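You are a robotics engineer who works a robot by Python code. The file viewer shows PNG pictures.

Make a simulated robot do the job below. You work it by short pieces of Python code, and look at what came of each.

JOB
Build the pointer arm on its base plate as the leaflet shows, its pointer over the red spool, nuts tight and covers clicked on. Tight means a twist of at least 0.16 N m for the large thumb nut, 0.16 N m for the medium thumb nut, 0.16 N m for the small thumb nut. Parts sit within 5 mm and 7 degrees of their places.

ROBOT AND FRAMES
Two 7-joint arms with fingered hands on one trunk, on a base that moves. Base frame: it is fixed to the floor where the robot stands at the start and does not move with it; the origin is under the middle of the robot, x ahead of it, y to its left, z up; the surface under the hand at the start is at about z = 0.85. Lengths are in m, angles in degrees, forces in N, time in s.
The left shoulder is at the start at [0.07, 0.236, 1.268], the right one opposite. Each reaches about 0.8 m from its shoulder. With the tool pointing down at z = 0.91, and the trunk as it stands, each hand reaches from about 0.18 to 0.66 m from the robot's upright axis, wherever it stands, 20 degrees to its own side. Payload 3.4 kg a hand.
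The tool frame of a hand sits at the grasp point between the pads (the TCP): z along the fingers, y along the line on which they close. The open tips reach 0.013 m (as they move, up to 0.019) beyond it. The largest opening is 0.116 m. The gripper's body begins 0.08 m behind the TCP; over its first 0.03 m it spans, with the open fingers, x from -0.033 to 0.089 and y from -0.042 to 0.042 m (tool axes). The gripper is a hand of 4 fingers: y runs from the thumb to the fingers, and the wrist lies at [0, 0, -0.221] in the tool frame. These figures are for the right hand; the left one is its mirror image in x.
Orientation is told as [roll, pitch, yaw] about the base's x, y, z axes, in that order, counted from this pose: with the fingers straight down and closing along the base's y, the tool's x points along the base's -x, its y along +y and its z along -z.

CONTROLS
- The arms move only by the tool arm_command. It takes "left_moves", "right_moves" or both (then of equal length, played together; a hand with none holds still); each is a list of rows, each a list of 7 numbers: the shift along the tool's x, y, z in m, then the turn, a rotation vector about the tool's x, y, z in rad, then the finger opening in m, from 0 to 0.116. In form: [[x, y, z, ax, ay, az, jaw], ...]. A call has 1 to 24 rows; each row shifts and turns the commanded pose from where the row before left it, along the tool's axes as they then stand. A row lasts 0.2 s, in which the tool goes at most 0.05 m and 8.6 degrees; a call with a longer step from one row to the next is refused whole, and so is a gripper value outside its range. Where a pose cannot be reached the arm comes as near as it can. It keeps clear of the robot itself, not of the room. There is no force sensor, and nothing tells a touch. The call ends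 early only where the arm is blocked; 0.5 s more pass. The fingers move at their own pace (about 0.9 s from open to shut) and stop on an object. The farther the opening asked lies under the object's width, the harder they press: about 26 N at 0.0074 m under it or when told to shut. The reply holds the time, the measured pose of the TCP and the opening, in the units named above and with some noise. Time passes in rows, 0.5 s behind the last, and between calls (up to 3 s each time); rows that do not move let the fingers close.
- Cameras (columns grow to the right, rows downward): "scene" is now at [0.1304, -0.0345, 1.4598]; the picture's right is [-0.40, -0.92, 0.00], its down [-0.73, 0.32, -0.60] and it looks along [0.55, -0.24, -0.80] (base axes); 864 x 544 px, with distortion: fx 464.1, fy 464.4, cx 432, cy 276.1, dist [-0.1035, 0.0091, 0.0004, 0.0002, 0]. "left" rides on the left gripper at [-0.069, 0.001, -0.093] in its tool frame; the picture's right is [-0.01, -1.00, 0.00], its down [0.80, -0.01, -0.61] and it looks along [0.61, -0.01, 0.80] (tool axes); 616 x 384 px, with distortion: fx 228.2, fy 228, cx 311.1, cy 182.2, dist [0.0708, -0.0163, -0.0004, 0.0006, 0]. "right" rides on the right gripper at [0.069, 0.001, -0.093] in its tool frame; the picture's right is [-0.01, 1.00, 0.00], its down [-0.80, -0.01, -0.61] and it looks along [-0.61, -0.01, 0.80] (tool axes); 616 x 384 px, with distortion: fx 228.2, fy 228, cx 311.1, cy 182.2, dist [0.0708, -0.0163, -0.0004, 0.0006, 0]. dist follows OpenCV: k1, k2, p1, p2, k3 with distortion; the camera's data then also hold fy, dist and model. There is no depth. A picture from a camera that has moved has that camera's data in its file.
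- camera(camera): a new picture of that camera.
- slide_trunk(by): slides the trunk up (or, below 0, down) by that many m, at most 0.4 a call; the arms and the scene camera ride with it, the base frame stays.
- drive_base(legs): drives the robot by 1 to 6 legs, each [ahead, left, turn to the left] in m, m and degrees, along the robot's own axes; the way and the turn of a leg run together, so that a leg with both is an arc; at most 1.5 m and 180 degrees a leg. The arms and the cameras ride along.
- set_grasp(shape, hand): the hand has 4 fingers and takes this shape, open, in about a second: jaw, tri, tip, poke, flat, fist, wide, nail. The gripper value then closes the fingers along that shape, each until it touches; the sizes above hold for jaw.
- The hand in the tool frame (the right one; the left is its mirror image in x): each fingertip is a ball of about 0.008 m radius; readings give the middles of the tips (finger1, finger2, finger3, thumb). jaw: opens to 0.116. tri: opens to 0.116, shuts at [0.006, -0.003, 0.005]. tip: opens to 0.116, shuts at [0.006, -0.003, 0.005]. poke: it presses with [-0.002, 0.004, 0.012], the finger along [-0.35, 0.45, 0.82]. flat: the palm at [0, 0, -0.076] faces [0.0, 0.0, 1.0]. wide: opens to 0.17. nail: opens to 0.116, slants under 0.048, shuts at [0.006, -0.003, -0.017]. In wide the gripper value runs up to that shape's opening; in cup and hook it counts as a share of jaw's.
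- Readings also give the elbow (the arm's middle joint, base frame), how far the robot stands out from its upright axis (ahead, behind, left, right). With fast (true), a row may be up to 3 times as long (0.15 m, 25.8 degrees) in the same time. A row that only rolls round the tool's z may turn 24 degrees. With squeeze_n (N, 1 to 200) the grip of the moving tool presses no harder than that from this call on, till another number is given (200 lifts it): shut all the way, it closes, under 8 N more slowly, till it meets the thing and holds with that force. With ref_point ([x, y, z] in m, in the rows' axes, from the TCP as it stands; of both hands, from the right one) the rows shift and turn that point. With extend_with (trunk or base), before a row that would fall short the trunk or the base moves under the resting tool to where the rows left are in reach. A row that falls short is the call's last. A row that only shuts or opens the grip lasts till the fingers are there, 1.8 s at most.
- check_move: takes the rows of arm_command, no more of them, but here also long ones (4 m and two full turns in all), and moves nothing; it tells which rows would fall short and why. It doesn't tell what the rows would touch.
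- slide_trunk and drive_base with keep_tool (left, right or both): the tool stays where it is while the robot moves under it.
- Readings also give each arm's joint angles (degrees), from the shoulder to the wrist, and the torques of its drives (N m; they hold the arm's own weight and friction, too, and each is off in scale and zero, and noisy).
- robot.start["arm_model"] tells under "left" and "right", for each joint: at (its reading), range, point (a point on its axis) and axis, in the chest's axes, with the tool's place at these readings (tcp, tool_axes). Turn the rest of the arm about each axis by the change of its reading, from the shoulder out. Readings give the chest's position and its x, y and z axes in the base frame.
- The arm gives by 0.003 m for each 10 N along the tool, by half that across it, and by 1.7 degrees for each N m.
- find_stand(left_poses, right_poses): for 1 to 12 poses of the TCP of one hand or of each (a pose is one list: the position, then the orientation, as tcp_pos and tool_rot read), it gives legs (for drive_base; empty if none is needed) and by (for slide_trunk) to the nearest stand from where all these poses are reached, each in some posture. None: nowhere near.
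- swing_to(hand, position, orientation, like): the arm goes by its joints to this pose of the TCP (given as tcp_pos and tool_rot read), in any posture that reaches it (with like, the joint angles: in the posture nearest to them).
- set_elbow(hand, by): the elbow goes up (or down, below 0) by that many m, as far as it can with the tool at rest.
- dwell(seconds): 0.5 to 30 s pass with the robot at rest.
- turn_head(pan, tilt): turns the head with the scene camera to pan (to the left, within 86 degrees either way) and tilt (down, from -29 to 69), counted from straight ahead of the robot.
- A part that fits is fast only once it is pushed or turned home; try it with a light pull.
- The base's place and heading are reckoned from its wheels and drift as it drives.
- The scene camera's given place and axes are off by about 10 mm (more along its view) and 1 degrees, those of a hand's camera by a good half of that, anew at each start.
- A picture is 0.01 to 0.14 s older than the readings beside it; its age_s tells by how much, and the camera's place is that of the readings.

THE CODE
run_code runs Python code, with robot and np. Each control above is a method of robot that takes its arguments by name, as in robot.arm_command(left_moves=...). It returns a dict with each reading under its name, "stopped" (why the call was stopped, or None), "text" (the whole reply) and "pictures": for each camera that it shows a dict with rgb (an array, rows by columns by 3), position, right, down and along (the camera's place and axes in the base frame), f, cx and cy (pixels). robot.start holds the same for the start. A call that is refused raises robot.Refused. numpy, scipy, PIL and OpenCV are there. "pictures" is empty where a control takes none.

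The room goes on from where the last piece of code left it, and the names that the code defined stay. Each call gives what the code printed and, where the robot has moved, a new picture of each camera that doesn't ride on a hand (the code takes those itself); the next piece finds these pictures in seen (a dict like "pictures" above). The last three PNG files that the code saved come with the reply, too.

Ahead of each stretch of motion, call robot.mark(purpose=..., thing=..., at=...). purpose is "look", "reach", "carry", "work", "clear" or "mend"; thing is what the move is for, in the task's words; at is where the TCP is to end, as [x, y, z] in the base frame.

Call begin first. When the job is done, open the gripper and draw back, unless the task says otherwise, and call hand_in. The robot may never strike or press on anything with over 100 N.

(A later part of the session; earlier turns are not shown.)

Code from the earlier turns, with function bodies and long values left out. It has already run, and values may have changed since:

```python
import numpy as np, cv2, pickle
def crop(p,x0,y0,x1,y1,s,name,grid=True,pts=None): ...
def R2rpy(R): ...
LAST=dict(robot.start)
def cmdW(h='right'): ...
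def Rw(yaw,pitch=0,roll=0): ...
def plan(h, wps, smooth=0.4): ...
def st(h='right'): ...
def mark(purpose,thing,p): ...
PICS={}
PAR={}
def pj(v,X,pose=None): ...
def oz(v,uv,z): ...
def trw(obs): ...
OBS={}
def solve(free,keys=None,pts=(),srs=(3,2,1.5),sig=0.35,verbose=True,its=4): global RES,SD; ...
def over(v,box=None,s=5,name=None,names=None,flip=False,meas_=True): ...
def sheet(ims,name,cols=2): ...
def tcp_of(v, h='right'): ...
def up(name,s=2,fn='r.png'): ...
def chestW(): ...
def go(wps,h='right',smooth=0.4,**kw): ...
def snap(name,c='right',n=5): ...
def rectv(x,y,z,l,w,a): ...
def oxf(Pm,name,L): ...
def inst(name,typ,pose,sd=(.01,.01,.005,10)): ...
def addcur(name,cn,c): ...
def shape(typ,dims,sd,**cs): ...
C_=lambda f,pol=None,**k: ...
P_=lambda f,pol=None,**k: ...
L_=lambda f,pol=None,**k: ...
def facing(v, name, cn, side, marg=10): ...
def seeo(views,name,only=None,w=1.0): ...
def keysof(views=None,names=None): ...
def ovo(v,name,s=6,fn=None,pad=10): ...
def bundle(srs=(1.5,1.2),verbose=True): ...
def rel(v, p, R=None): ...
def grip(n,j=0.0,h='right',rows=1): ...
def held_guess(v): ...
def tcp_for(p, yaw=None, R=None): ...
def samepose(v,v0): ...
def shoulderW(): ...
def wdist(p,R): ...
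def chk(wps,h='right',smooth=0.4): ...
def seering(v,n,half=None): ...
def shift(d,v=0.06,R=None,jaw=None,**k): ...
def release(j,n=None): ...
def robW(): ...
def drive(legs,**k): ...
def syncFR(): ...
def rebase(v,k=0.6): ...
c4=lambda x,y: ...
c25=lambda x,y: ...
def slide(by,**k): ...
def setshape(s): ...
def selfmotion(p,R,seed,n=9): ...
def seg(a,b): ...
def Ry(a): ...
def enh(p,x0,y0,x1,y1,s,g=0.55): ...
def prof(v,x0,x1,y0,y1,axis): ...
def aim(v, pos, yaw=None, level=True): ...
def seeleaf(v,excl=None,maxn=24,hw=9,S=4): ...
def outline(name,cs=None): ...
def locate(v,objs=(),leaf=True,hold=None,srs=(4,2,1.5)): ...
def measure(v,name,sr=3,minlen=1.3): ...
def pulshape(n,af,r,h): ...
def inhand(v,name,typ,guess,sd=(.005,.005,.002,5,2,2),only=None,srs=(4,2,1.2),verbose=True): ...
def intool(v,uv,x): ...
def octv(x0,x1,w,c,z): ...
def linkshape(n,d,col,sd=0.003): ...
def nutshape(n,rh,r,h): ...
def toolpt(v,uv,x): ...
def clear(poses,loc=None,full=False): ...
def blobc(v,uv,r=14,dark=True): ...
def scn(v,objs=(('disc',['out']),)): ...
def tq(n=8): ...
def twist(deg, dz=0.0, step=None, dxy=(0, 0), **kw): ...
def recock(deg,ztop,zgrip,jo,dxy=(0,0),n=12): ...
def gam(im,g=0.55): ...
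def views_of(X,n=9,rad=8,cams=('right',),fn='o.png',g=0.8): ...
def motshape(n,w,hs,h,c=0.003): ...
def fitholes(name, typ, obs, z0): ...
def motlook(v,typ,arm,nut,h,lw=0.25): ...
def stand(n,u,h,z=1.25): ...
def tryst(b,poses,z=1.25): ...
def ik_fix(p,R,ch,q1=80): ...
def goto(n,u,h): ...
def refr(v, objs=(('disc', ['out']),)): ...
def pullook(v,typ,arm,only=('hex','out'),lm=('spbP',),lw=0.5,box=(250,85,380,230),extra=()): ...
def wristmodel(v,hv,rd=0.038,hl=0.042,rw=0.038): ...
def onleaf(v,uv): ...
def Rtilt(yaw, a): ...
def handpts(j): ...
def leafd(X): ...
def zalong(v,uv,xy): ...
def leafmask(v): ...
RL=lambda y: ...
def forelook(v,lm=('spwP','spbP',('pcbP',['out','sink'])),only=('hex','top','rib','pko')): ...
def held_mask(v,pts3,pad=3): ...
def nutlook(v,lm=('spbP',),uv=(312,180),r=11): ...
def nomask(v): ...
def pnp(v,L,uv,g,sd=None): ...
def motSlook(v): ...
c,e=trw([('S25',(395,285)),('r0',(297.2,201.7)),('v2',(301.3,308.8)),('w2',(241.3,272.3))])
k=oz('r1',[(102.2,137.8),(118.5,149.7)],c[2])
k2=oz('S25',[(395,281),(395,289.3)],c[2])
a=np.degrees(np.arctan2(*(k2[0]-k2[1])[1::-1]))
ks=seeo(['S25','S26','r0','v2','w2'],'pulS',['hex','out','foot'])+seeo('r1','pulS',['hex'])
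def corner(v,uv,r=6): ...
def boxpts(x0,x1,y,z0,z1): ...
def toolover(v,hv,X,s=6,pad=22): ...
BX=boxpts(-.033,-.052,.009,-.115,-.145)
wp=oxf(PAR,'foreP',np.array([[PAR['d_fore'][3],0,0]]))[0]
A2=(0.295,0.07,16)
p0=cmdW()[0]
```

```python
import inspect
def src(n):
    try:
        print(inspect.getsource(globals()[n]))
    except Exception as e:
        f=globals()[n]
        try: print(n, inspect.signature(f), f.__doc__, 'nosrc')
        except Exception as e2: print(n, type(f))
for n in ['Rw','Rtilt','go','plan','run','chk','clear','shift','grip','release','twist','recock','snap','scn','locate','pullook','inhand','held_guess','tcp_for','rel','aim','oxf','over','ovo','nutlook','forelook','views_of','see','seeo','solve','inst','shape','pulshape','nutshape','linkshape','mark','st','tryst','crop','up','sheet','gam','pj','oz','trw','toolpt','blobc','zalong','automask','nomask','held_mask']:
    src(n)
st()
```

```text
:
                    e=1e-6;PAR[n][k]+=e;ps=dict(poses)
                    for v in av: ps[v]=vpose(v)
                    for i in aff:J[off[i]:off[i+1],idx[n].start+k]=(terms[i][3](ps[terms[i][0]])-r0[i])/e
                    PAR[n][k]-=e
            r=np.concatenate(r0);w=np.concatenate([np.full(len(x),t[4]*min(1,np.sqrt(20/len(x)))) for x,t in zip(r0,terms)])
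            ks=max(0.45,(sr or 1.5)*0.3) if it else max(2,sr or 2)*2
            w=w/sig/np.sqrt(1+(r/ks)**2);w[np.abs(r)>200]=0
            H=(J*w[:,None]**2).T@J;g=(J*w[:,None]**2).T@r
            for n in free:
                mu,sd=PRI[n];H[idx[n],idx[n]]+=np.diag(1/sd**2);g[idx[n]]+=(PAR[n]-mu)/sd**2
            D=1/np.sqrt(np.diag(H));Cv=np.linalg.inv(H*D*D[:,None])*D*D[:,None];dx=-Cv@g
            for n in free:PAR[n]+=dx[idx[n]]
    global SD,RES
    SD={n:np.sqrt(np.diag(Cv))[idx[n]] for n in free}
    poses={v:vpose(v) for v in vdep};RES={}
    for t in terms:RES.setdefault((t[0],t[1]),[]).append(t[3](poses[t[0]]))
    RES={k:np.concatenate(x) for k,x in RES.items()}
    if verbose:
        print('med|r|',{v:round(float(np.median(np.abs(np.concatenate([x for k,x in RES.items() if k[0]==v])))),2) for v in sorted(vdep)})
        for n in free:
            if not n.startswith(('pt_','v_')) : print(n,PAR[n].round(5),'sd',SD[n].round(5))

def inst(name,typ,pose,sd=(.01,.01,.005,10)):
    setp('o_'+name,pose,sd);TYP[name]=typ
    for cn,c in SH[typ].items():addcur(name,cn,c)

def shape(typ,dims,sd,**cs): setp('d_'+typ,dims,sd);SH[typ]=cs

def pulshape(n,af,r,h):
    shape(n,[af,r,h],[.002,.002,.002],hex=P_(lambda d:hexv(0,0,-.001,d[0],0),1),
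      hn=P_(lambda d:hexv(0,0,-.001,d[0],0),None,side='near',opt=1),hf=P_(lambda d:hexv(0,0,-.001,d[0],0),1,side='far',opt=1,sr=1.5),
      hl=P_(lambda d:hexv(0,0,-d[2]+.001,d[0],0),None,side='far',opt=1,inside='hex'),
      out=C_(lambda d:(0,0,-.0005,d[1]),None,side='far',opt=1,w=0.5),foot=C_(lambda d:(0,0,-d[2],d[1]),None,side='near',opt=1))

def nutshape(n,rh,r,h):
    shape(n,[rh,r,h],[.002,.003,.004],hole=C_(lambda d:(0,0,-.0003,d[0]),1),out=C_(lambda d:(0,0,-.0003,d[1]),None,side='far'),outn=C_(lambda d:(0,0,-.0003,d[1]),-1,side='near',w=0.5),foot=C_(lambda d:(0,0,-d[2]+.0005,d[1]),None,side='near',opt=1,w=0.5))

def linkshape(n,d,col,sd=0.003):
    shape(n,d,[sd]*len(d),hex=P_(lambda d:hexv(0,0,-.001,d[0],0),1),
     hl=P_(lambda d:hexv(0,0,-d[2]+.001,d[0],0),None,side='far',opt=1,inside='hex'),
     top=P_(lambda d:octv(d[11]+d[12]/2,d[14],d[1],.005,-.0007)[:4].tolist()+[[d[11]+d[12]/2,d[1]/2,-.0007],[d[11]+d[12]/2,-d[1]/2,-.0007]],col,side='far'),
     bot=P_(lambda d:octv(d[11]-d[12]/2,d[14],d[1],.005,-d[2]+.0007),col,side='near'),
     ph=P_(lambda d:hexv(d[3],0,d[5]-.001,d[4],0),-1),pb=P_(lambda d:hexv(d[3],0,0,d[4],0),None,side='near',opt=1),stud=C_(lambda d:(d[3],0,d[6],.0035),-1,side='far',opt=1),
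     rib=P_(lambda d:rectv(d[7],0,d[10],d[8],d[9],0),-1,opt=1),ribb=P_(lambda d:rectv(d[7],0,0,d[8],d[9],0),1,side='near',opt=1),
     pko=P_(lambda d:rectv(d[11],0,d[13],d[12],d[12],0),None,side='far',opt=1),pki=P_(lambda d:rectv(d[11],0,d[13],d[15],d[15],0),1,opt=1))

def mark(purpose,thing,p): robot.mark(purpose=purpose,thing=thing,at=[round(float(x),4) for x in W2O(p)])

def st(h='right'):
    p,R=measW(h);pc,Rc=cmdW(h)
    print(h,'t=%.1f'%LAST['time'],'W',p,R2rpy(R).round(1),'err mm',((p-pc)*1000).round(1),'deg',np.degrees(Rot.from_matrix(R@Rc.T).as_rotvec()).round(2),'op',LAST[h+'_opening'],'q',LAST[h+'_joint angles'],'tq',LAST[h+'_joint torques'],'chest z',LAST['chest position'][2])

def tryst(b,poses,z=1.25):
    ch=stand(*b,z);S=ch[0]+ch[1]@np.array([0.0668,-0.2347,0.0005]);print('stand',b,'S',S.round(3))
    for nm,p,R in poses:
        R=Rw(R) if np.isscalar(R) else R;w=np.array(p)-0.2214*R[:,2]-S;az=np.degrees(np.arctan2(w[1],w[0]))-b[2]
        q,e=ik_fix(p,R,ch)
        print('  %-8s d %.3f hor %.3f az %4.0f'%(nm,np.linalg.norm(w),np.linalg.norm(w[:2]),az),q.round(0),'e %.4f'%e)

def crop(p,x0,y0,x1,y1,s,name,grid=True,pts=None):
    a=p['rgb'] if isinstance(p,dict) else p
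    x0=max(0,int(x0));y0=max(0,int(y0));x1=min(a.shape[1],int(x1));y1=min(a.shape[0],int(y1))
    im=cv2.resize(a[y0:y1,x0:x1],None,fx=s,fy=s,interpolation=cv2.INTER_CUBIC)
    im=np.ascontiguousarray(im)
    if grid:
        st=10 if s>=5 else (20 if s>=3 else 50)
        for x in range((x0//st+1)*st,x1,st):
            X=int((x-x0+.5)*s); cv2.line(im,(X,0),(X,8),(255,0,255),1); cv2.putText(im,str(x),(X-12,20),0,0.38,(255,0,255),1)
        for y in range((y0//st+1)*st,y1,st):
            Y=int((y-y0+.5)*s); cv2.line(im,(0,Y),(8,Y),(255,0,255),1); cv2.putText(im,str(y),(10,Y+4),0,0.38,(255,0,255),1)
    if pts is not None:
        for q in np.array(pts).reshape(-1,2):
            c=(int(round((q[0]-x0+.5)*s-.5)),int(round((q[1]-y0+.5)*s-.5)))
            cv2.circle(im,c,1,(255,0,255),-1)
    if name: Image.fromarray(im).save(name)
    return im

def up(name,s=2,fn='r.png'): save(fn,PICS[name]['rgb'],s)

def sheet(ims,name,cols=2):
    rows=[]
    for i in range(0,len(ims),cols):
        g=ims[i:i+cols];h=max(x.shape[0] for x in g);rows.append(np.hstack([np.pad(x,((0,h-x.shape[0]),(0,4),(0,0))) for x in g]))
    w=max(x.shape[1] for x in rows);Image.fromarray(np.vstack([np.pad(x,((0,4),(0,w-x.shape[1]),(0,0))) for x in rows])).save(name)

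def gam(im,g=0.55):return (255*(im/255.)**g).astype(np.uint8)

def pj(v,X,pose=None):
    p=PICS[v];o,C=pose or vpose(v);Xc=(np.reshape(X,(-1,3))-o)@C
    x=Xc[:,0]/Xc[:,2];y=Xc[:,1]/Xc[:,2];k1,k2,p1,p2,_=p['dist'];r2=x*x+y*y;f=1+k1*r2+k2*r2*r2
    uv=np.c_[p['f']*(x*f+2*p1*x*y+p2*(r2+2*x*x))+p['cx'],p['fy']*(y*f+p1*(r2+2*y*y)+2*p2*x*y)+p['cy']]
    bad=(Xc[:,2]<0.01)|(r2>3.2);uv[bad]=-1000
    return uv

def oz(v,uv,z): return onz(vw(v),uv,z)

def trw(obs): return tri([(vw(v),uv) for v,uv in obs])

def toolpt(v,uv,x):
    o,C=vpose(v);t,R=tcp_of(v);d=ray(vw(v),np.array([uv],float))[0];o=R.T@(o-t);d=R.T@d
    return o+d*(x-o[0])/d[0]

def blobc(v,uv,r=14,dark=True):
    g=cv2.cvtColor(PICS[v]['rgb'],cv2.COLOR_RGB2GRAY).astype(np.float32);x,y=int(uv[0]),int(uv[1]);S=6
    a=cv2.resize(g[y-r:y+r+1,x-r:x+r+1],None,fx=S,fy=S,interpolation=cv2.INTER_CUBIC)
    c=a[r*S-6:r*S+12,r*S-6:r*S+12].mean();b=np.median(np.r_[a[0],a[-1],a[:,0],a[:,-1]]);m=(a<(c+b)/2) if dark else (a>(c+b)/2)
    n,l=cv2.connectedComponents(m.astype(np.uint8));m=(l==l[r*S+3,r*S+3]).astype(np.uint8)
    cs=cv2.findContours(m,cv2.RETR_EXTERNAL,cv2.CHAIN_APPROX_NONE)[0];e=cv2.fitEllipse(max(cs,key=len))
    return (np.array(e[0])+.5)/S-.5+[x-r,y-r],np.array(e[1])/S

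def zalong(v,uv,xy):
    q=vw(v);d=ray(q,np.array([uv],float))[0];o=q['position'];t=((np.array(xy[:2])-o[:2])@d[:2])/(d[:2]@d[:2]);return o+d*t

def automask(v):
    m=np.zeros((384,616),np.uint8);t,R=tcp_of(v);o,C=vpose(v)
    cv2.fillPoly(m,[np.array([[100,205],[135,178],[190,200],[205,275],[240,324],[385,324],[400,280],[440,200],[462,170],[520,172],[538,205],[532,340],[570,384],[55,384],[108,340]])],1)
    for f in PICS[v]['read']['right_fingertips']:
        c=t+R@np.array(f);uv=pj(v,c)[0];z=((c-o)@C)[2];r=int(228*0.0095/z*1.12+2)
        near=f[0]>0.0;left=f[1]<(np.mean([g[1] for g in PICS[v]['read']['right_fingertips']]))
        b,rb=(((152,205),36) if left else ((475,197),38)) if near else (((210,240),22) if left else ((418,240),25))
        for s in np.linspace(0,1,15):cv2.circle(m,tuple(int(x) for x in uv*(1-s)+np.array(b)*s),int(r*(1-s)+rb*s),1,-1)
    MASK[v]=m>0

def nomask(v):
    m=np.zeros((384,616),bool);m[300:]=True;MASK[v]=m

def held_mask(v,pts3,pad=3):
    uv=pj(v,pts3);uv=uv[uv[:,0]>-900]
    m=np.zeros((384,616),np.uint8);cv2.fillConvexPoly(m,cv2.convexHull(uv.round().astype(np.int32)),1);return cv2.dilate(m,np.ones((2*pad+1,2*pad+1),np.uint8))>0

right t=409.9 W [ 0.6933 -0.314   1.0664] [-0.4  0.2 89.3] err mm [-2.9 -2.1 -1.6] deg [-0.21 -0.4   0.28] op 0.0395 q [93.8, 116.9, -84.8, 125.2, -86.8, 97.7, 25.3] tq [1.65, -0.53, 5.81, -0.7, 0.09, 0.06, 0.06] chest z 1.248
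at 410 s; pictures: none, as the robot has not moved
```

```python
up('S37',2,'r.png')
print(PAR['o_pulS'],PAR['d_pulS'])
views_of([0.8631,0.1506,0.858],n=6,rad=10,cams=('right','scene','left'),fn='o.png')
print(list(PICS.keys()))
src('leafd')
```

```text
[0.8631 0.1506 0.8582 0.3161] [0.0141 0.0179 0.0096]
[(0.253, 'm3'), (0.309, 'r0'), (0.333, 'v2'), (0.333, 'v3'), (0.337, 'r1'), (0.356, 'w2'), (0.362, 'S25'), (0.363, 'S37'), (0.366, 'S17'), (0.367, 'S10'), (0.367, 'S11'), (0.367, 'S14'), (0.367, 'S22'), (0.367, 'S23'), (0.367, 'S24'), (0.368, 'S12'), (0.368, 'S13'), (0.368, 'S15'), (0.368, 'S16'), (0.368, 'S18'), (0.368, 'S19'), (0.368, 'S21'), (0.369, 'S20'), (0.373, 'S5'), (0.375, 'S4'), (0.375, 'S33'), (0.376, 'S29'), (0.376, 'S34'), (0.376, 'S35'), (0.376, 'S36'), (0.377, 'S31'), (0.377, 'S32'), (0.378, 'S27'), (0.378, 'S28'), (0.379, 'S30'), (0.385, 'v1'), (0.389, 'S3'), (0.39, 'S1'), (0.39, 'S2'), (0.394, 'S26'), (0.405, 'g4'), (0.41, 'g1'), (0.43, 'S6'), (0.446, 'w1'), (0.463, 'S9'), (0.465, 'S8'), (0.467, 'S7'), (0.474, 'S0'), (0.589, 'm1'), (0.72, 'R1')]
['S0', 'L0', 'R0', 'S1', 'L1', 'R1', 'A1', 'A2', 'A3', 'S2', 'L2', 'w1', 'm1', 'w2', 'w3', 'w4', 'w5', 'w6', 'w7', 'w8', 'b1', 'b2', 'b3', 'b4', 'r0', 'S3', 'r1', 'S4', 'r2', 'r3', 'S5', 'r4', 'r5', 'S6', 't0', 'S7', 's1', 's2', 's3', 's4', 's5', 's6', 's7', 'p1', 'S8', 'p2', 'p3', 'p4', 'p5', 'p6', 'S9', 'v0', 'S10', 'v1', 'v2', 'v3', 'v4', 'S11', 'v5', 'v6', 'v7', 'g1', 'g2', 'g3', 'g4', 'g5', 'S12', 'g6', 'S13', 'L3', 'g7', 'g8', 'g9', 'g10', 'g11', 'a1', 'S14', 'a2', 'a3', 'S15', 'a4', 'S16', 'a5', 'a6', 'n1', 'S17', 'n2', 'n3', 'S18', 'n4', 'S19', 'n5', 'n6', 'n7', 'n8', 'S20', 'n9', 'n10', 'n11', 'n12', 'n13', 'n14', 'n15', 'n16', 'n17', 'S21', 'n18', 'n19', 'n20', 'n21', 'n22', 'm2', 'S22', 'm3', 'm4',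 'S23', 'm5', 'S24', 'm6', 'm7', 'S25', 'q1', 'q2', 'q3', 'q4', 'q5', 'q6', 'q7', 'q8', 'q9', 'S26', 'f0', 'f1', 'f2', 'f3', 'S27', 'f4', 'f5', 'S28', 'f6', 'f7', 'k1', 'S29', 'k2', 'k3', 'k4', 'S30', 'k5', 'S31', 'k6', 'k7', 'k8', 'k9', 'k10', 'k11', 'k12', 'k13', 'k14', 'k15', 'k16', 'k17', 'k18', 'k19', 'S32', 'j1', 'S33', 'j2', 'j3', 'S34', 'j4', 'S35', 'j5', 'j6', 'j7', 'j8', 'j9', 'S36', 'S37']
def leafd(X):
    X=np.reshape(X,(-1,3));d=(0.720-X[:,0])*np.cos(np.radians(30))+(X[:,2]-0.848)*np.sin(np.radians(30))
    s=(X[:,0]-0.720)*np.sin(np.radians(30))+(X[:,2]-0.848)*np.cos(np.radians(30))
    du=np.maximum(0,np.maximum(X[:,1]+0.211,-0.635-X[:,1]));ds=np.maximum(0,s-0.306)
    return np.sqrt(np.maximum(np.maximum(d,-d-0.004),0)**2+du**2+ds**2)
at 410 s; pictures: r.png, o.png
```

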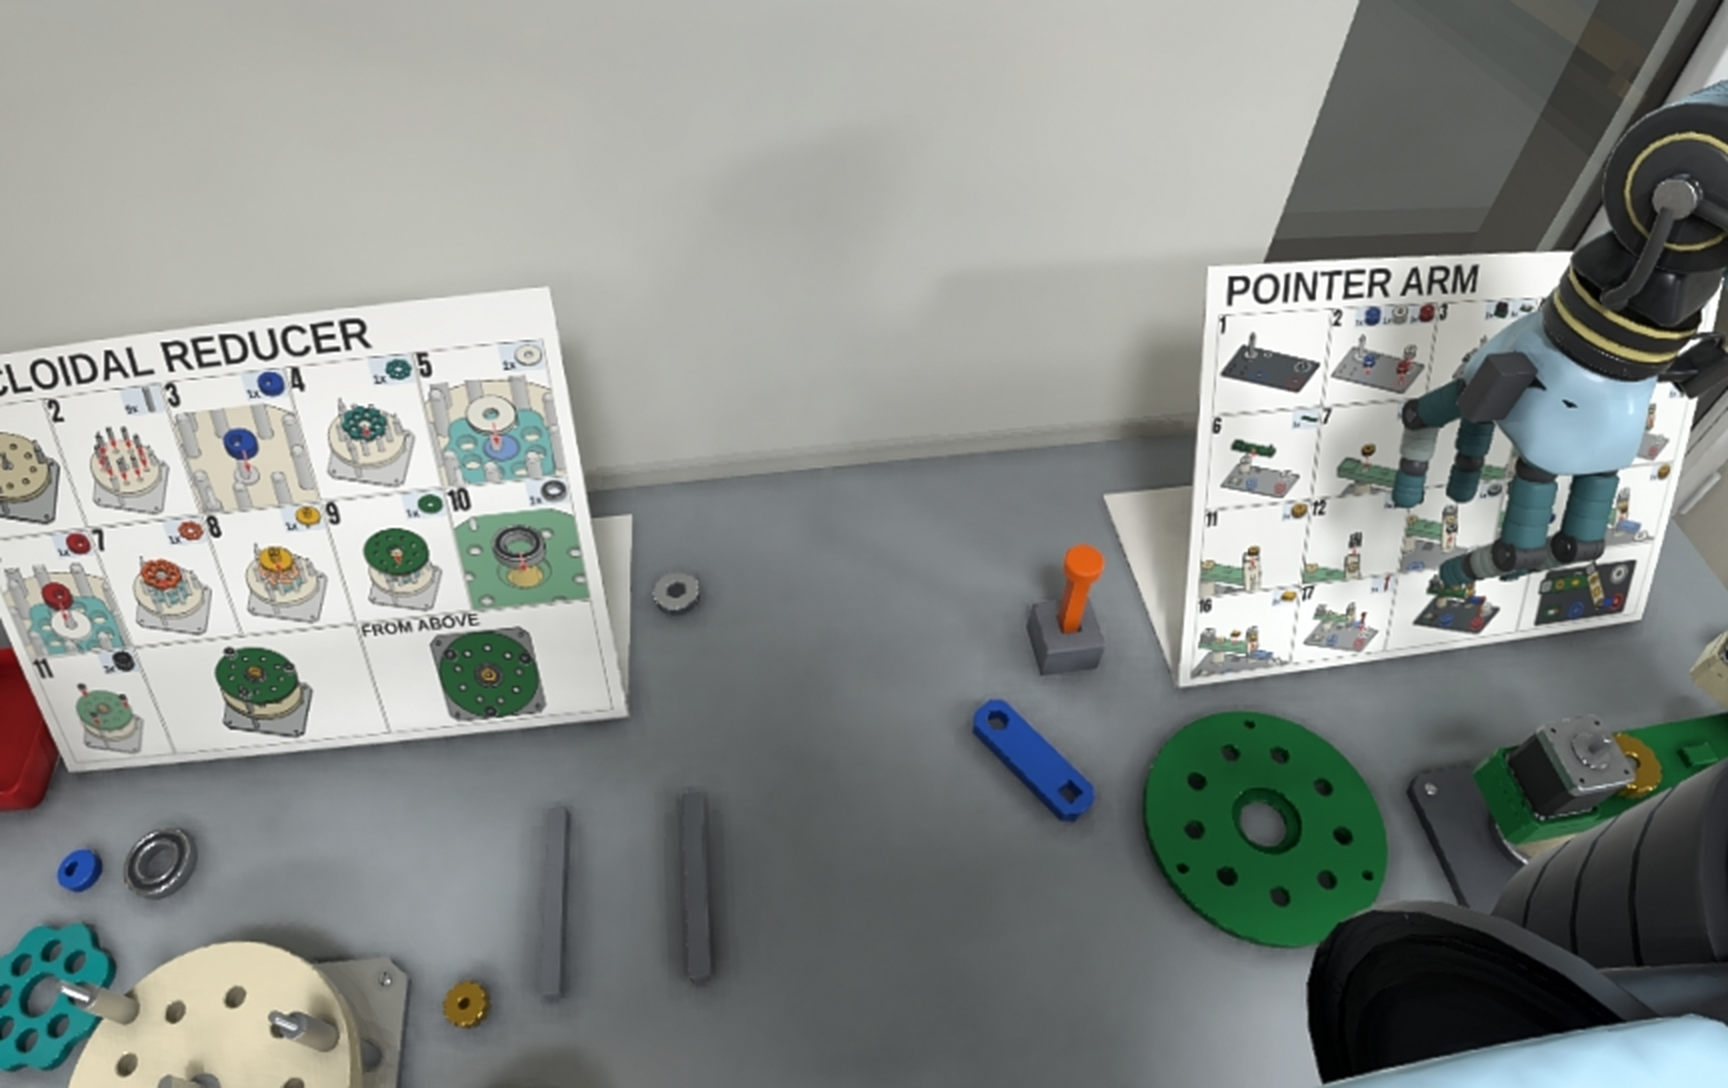

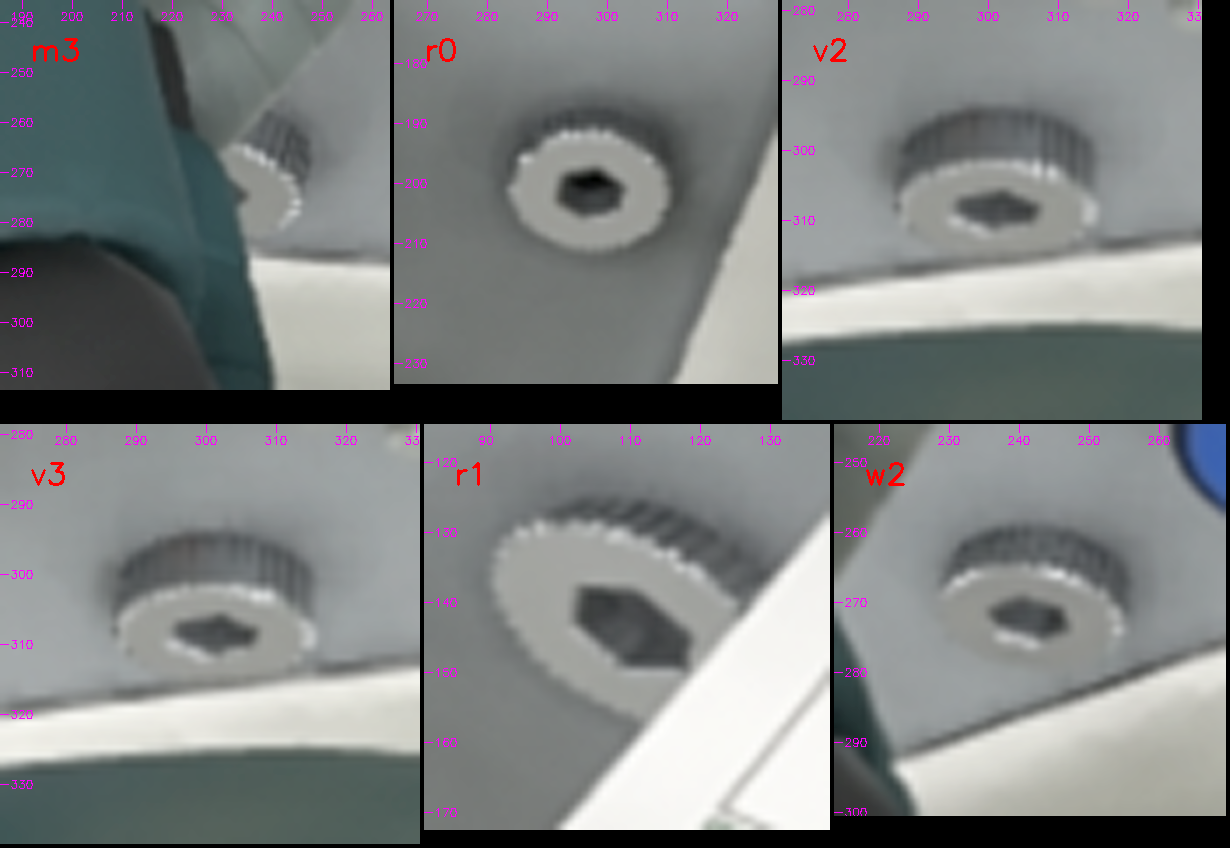

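```python
def leaf2d(X):
    X=np.reshape(X,(-1,3));e=np.array([0.911-0.759,1.111-0.855]);L=np.linalg.norm(e);e=e/L
    a=np.c_[X[:,0]-0.759,X[:,2]-0.855];s=a@e;d=a@np.array([e[1],-e[0]])
    du=np.maximum(0,0.1875-X[:,1]);ds=np.maximum(0,s-L)
    return np.sqrt(np.maximum(np.abs(d)-0.002,0)**2+du**2+ds**2)
def hp2(j):
    A=[[x,s*(j/2+.015),.006] for x in (-.027,.027) for s in (-1,1)]
    for f in np.linspace(0,1,6):
        A+=[[x,s*((.047+.2*j)*(1-f)+.044*f),-.043-.037*f] for x in (-.031,0,.031) for s in (-1,1)]
    A+=[[x,y,z] for x in (-.033,.033) for y in np.linspace(-.042,.042,13) for z in (-.08,-.095,-.11)]
    A+=[[x,y,z] for x in (-.04,-.052) for y in (-.008,.008) for z in (-.092,-.107,-.122)]
    A+=[[r*np.cos(a),r*np.sin(a),z] for a in np.radians(np.arange(0,360,15)) for r,z in ((.031,-.14),(.031,-.16),(.033,-.18),(.036,-.2),(.045,-.22),(.036,-.245))]
    return np.array(A)
pS=PAR['o_pulS'][:3].copy()
Rl=Rw(90)@Ry(-1.5);print('wrist dir',-Rl[:,2])
wps=[((0.70,-0.13,1.06),Rl,0.032,0.25),((0.80,0.03,1.0),Rl,0.032,0.25),((pS[0],pS[1]-0.05,0.925),Rl,0.032,0.2),((pS[0],pS[1]-0.045,0.882),Rl,0.032,0.1)]
P=plan('right',wps,0.6);clear(P,full=True)
print([round(float(leaf2d(hp2(j)@R.T+p).min()),3) for p,R,j in P])
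print('ptr',[round(float(np.min(np.linalg.norm(handpts(j)@R.T+p-[0.775,-0.133,0.96],axis=1))),3) for p,R,j in P])
for z in (0.875,0.87,0.862):
  for du in (-0.03,-0.015,0):
    X=hp2(0.032)@Rl.T+[pS[0],pS[1]+du,z];d=leaf2d(X);print(z,du,d.min().round(4),hp2(0.032)[d.argmin()].round(3))
print(chk(wps,smooth=0.6))
```

```text
wrist dir [-0.     -0.0262  0.9997]
leaf [0.097 0.096 0.096 0.094 0.094 0.107 0.113 0.119 0.138 0.163 0.186 0.204 0.216 0.221 0.223 0.224]
wall [0.233 0.233 0.233 0.231 0.224 0.209 0.187 0.162 0.139 0.116 0.096 0.08  0.071 0.068 0.068 0.068]
low [1.061 1.06  1.058 1.056 1.05  1.04  1.027 1.011 0.994 0.973 0.95  0.927 0.905 0.889 0.879 0.875]
[0.478, 0.455, 0.417, 0.371, 0.324, 0.277, 0.23, 0.184, 0.143, 0.107, 0.072, 0.05, 0.039, 0.035, 0.034, 0.033]
ptr [0.18, 0.161, 0.134, 0.11, 0.099, 0.083, 0.082, 0.104, 0.127, 0.132, 0.14, 0.15, 0.158, 0.161, 0.162, 0.162]
0.875 -0.03 0.0196 [-0.052  0.008 -0.122]
0.875 -0.015 0.0081 [-0.052  0.008 -0.122]
0.875 0 0.006 [-0.033  0.042 -0.08 ]
0.87 -0.03 0.0207 [-0.052  0.008 -0.122]
0.87 -0.015 0.0105 [-0.052  0.008 -0.122]
0.87 0 0.0065 [-0.033  0.035 -0.095]
0.862 -0.03 0.023 [-0.052  0.008 -0.122]
0.862 -0.015 0.0145 [-0.052  0.008 -0.122]
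0.862 0 0.0064 [-0.033  0.042 -0.095]
True
at 410 s; pictures: scene
```

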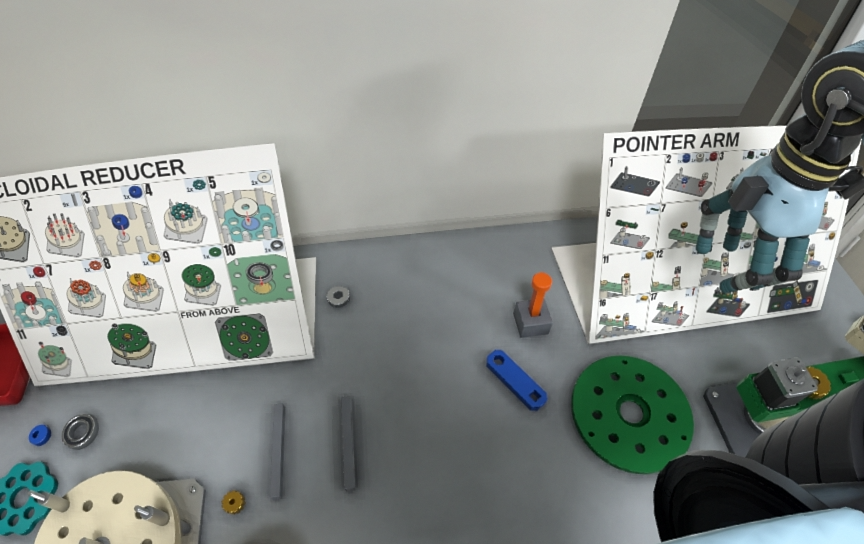

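```python
mark('reach','small pulley',[pS[0],pS[1],0.861])
go(wps,smooth=0.6)
snap('u1');snap('S38','scene')
up('u1',2,'o1.png')
crop(PICS['S38'],200,0,520,360,3,'p1.png')
print(tcp_of('u1')[0],R2rpy(tcp_of('u1')[1]),LAST['right_fingertips'])
```

```text
right t=414.3 W [0.8595 0.1062 0.8797] [-0.6 -1.3 90.2] err mm [-3.7  0.6 -2.3] deg [-0.2  -0.6   0.21] op 0.031 q [75.5, 23.8, -94.5, 68.5, -98.8, 74.1, 62.3] tq [13.59, 0.22, 5.57, 0.46, 0.08, 0.07, 0.06] chest z 1.25
[0.86   0.1075 0.8816] [-0.5761 -1.0585 90.2215] [[0.0195, 0.0237, 0.0047], [-0.0192, 0.0243, 0.0048], [-0.0187, -0.0239, 0.0051], [0.0194, -0.0234, 0.0058]]
at 414 s; pictures: scene, o1.png, p1.png
```

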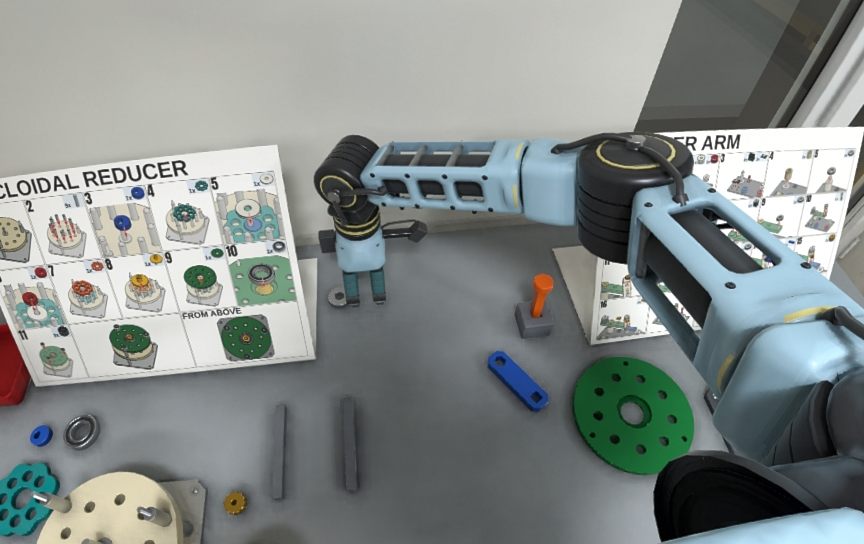

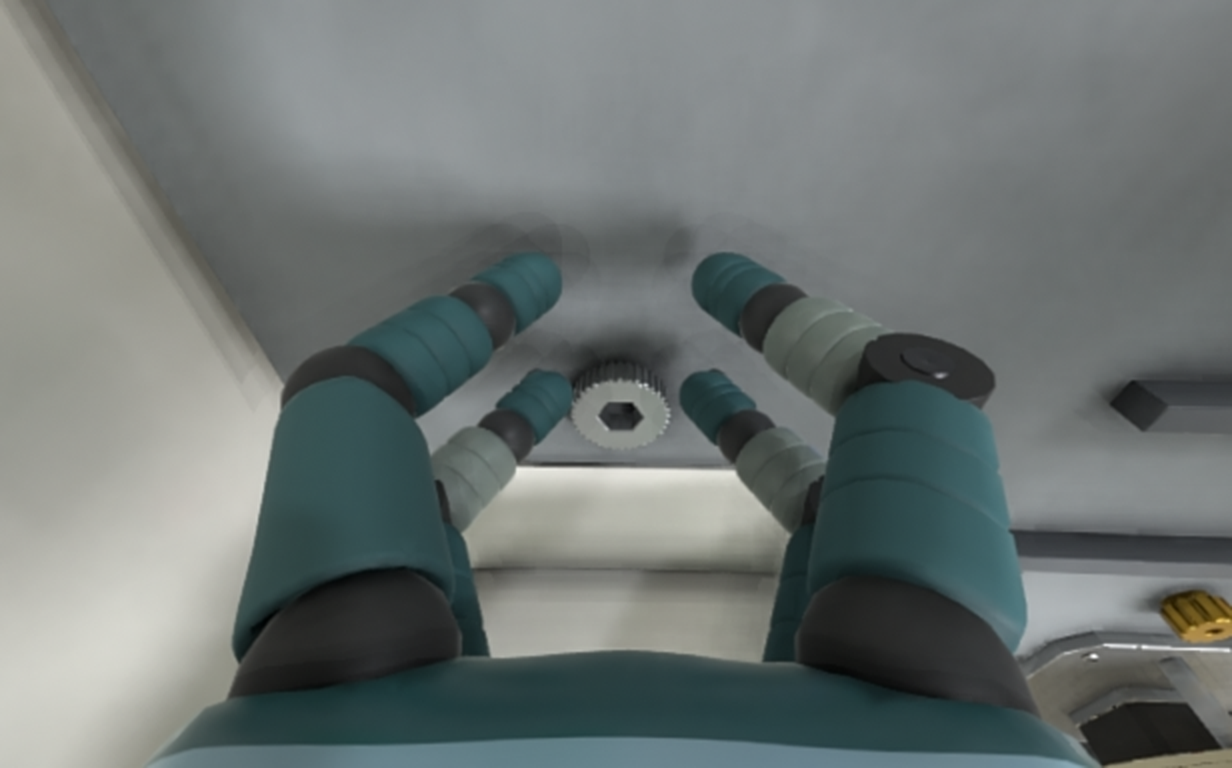

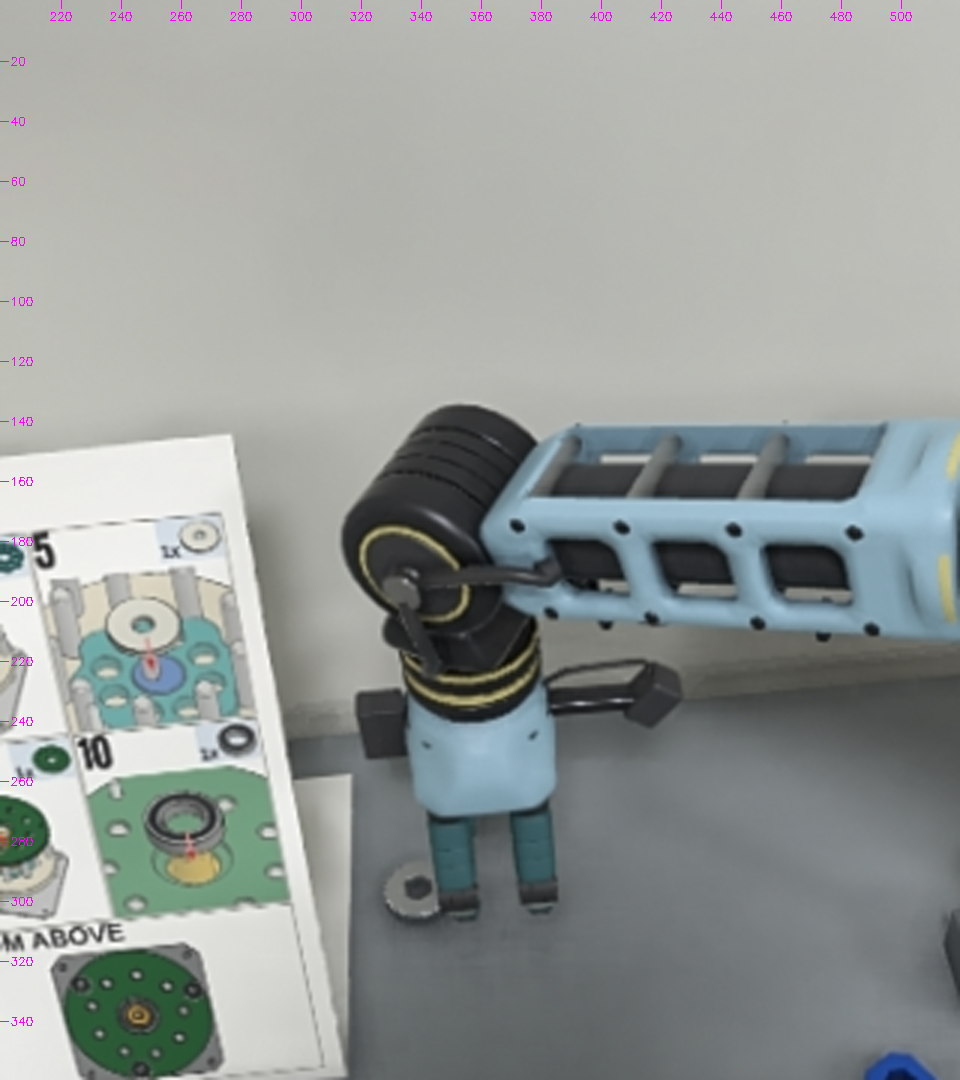

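```python
c,ax=blobc('u1',(310,207),13);print(c,ax,oz('u1',c,0.8582))
p0=oz('u1',c,0.8582).ravel()
inst('pS2','pulS',[p0[0],p0[1],0.8582,0.3],sd=(.004,.004,.003,10))
ks=seeo('u1','pS2',['hex','out','foot'])
solve(['o_pS2'],keys=ks,srs=(3,2,1.2))
ovo('u1','pS2',12,'o2.png')
t,R=tcp_of('u1');print('tool',(R.T@(PAR['o_pS2'][:3]-t)*1000).round(1))
print(oz('u1',np.array([[265,232.5],[360,233.5]]),0.849))
```

```text
[309.9952 207.5586] [14.3682 20.9301] [0.8625 0.1522 0.8582]
med|r| {'u1': 0.43}
o_pS2 [0.8626 0.1529 0.8587 0.3145] sd [0.0001 0.0004 0.0005 2.505 ]
tool [-44.9  -2.5  23.8]
[[0.9018 0.1922 0.849 ]
 [0.8196 0.1918 0.849 ]]
at 414 s; pictures: o2.png
```

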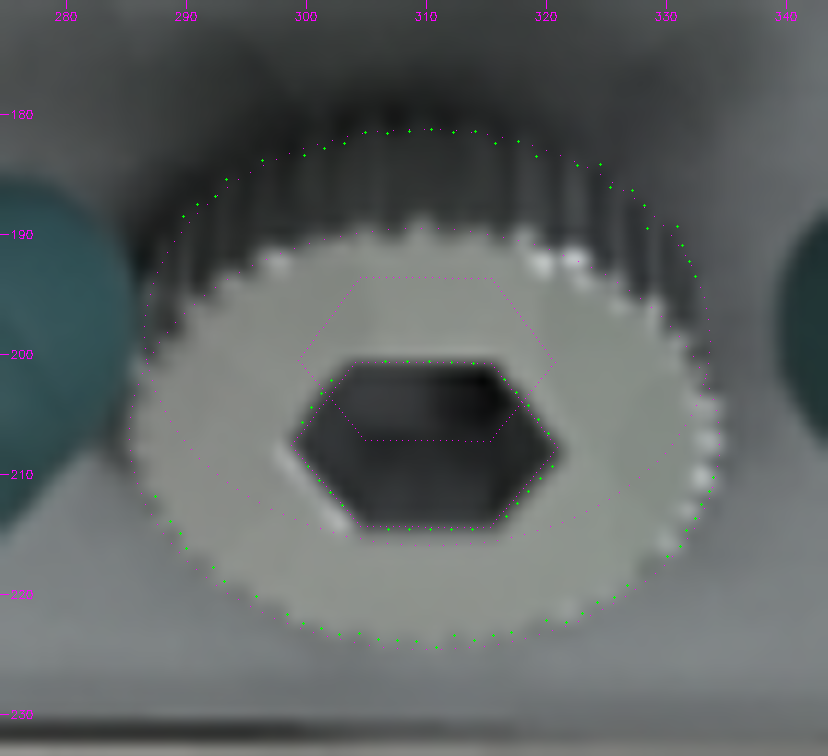

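```python
pp=PAR['o_pS2'][:3].copy()
Rl=Rw(90)@Ry(-1.2)
a,Ra=rel('u1',pp+[0,-0.012,0.016],Rl);b,_=rel('u1',pp+[0,0,0.012],Rl);c,_=rel('u1',pp+[0,0,0.0075],Rl)
go([(a,Ra,0.032,0.06),(b,Ra,0.032,0.04),(c,Ra,0.032,0.03)],smooth=0.2)
snap('u2');snap('S39','scene')
inst('pS3','pulS',[*pp,0.3],sd=(.004,.004,.003,10))
ks=seeo('u2','pS3',['hex','out','foot']);solve(['o_pS3'],keys=ks,srs=(5,3,2,1.2))
t,R=tcp_of('u2');print('tool',(R.T@(PAR['o_pS3'][:3]-t)*1000).round(1),t,R2rpy(R),LAST['right_fingertips'])
over('u2',(230,100,400,240),6,'o1.png')
crop(PICS['S39'],220,110,460,350,4,'p1.png')
```

```text
right t=416.1 W [0.8615 0.1506 0.8659] [ 0.  -1.2 90.1] err mm [-4.2 -0.3 -0.7] deg [-0.44 -0.58  0.33] op 0.031 q [73.8, 12.6, -94.1, 54.3, -98.0, 73.5, 59.4] tq [13.62, -1.1, 4.62, 0.29, 0.01, 0.01, 0.13] chest z 1.25
med|r| {'u2': 0.39}
o_pS3 [0.862  0.1613 0.8459 4.2044] sd [0.0001 0.0003 0.0004 2.1487]
tool [-10.7   0.6  18.9] [0.8626 0.1503 0.8646] [ 0.0157 -1.1379 90.2059] [[0.0195, 0.0237, 0.0047], [-0.0192, 0.0243, 0.0048], [-0.0187, -0.0239, 0.0051], [0.0194, -0.0234, 0.0058]]
at 416 s; pictures: scene, o1.png, p1.png
```

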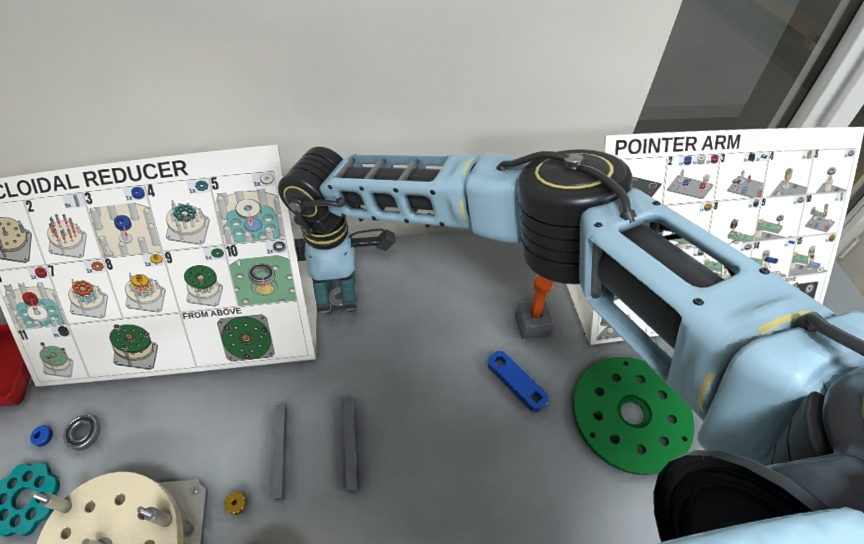

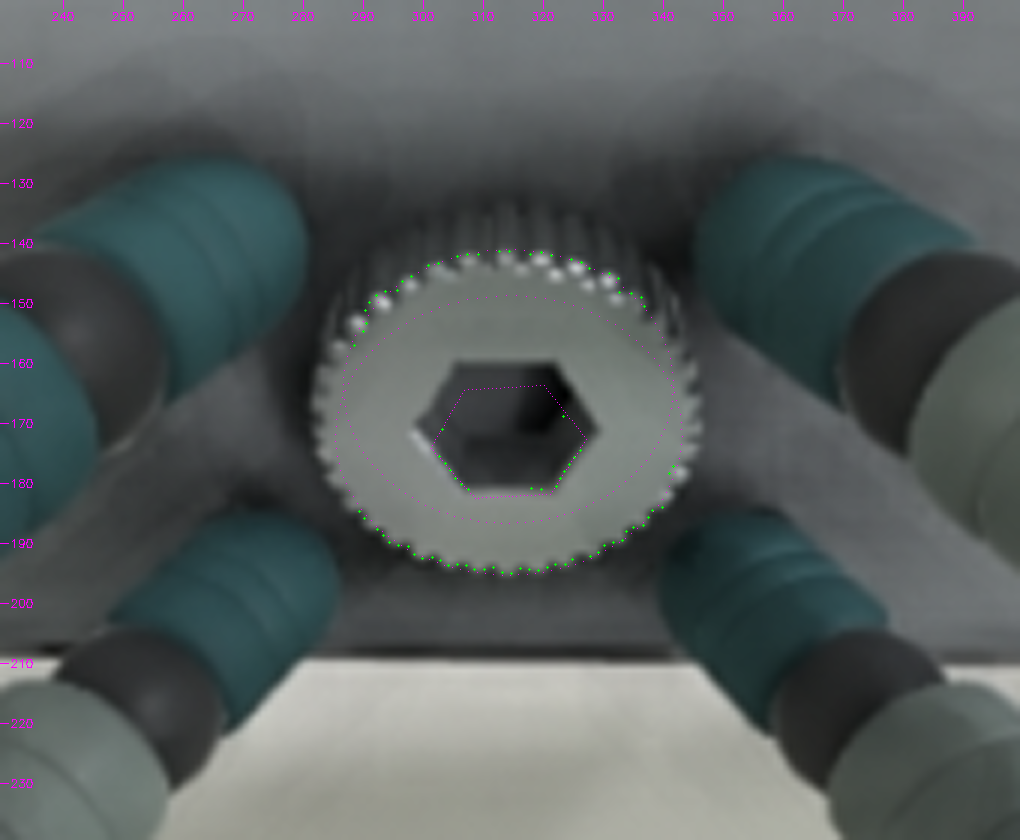

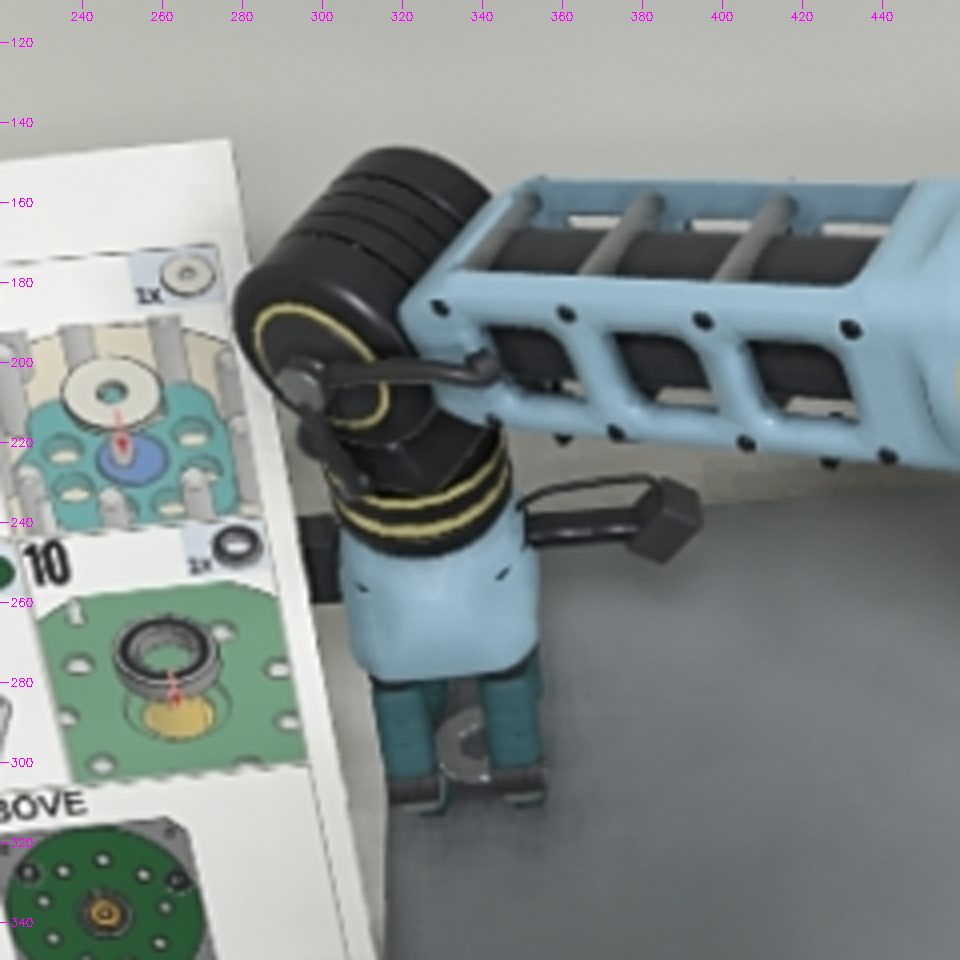

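```python
p0=oz('u2',np.array([314,170.3]),0.858).ravel();print(p0)
inst('pS3','pulS',[*p0,0.3],sd=(.003,.003,.003,10))
for k in keysof(None,['pS3']):del OBS[k]
ks=seeo('u2','pS3',['hex','out']);solve(['o_pS3'],keys=ks,srs=(2,1.5,1.2))
t,R=tcp_of('u2');print('tool',(R.T@(PAR['o_pS3'][:3]-t)*1000).round(1),t)
over('u2',(270,120,360,205),10,'o2.png',['pS3.hex','pS3.out','pS3.foot','pS3.hl'])
print(oz('u2',np.array([[280,209.],[345,209.7]]),0.849))
```

```text
[0.8623 0.1495 0.858 ]
med|r| {'u2': 0.51}
o_pS3 [ 0.8623  0.1498  0.859  -0.1495] sd [0.0001 0.0004 0.0006 1.7709]
tool [0.6 0.3 5.6] [0.8626 0.1503 0.8646]
[[0.8852 0.1887 0.849 ]
 [0.8407 0.1891 0.849 ]]
at 416 s; pictures: o2.png
```

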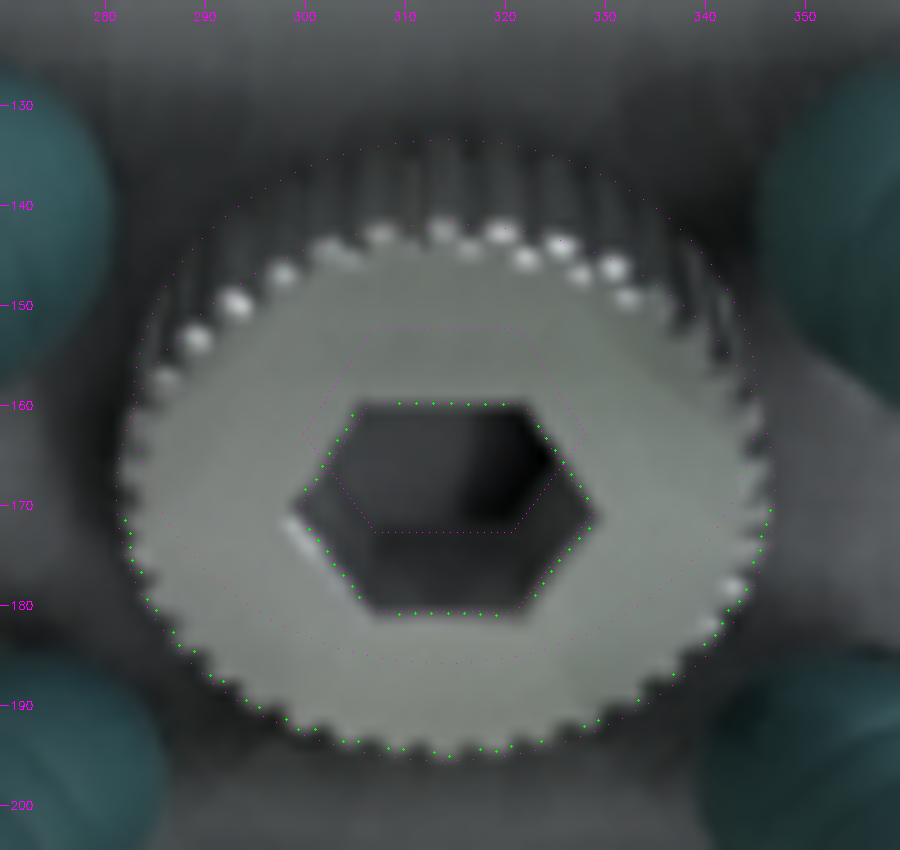

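```python
shift([-0.0002,-0.0004,-0.004],0.03)
grip(6)
snap('u3')
inhand('u3','H','pulS',[*PAR['o_pS3']],sd=(.002,.002,.002,5,2,2),only=('hex','out'),srs=(3,2,1.5))
over('u3',(240,110,390,230),7,'o1.png',['H.hex','H.out','H.foot','H.hl'])
```

```text
right t=416.9 W [0.8618 0.1506 0.8642] [-0.2 -1.  90.2] err mm [-3.7  0.1  1.6] deg [-0.64 -0.78  0.43] op 0.0316 q [73.6, 12.4, -94.3, 54.1, -98.3, 73.2, 59.4] tq [9.94, -0.68, 2.84, -0.16, 0.23, 0.23, 0.06] chest z 1.2509
right t=417.8 W [0.8622 0.1493 0.8655] [-0.5 -1.  90.1] err mm [-3.3 -1.2  2.9] deg [-0.64 -1.08  0.32] op 0.0143 q [73.8, 12.3, -94.4, 54.1, -98.5, 73.3, 59.5] tq [9.26, -0.91, 3.25, 0.03, 0.45, 0.17, 0.07] chest z 1.2508
 tips [[0.0189, 0.0155, 0.0052], [-0.0188, 0.014, 0.0048], [-0.0194, -0.0148, 0.0053], [0.0187, -0.0167, 0.0053]]
in hand u3 tool xyz mm [ 1.61 -0.91  4.22] world [0.8634 0.1498 0.8592 1.8021 0.3972 0.915 ] sd [0.0001 0.0004 0.0006 1.6672 0.992  1.0984] res 0.24
at 418 s; pictures: scene, o1.png
```

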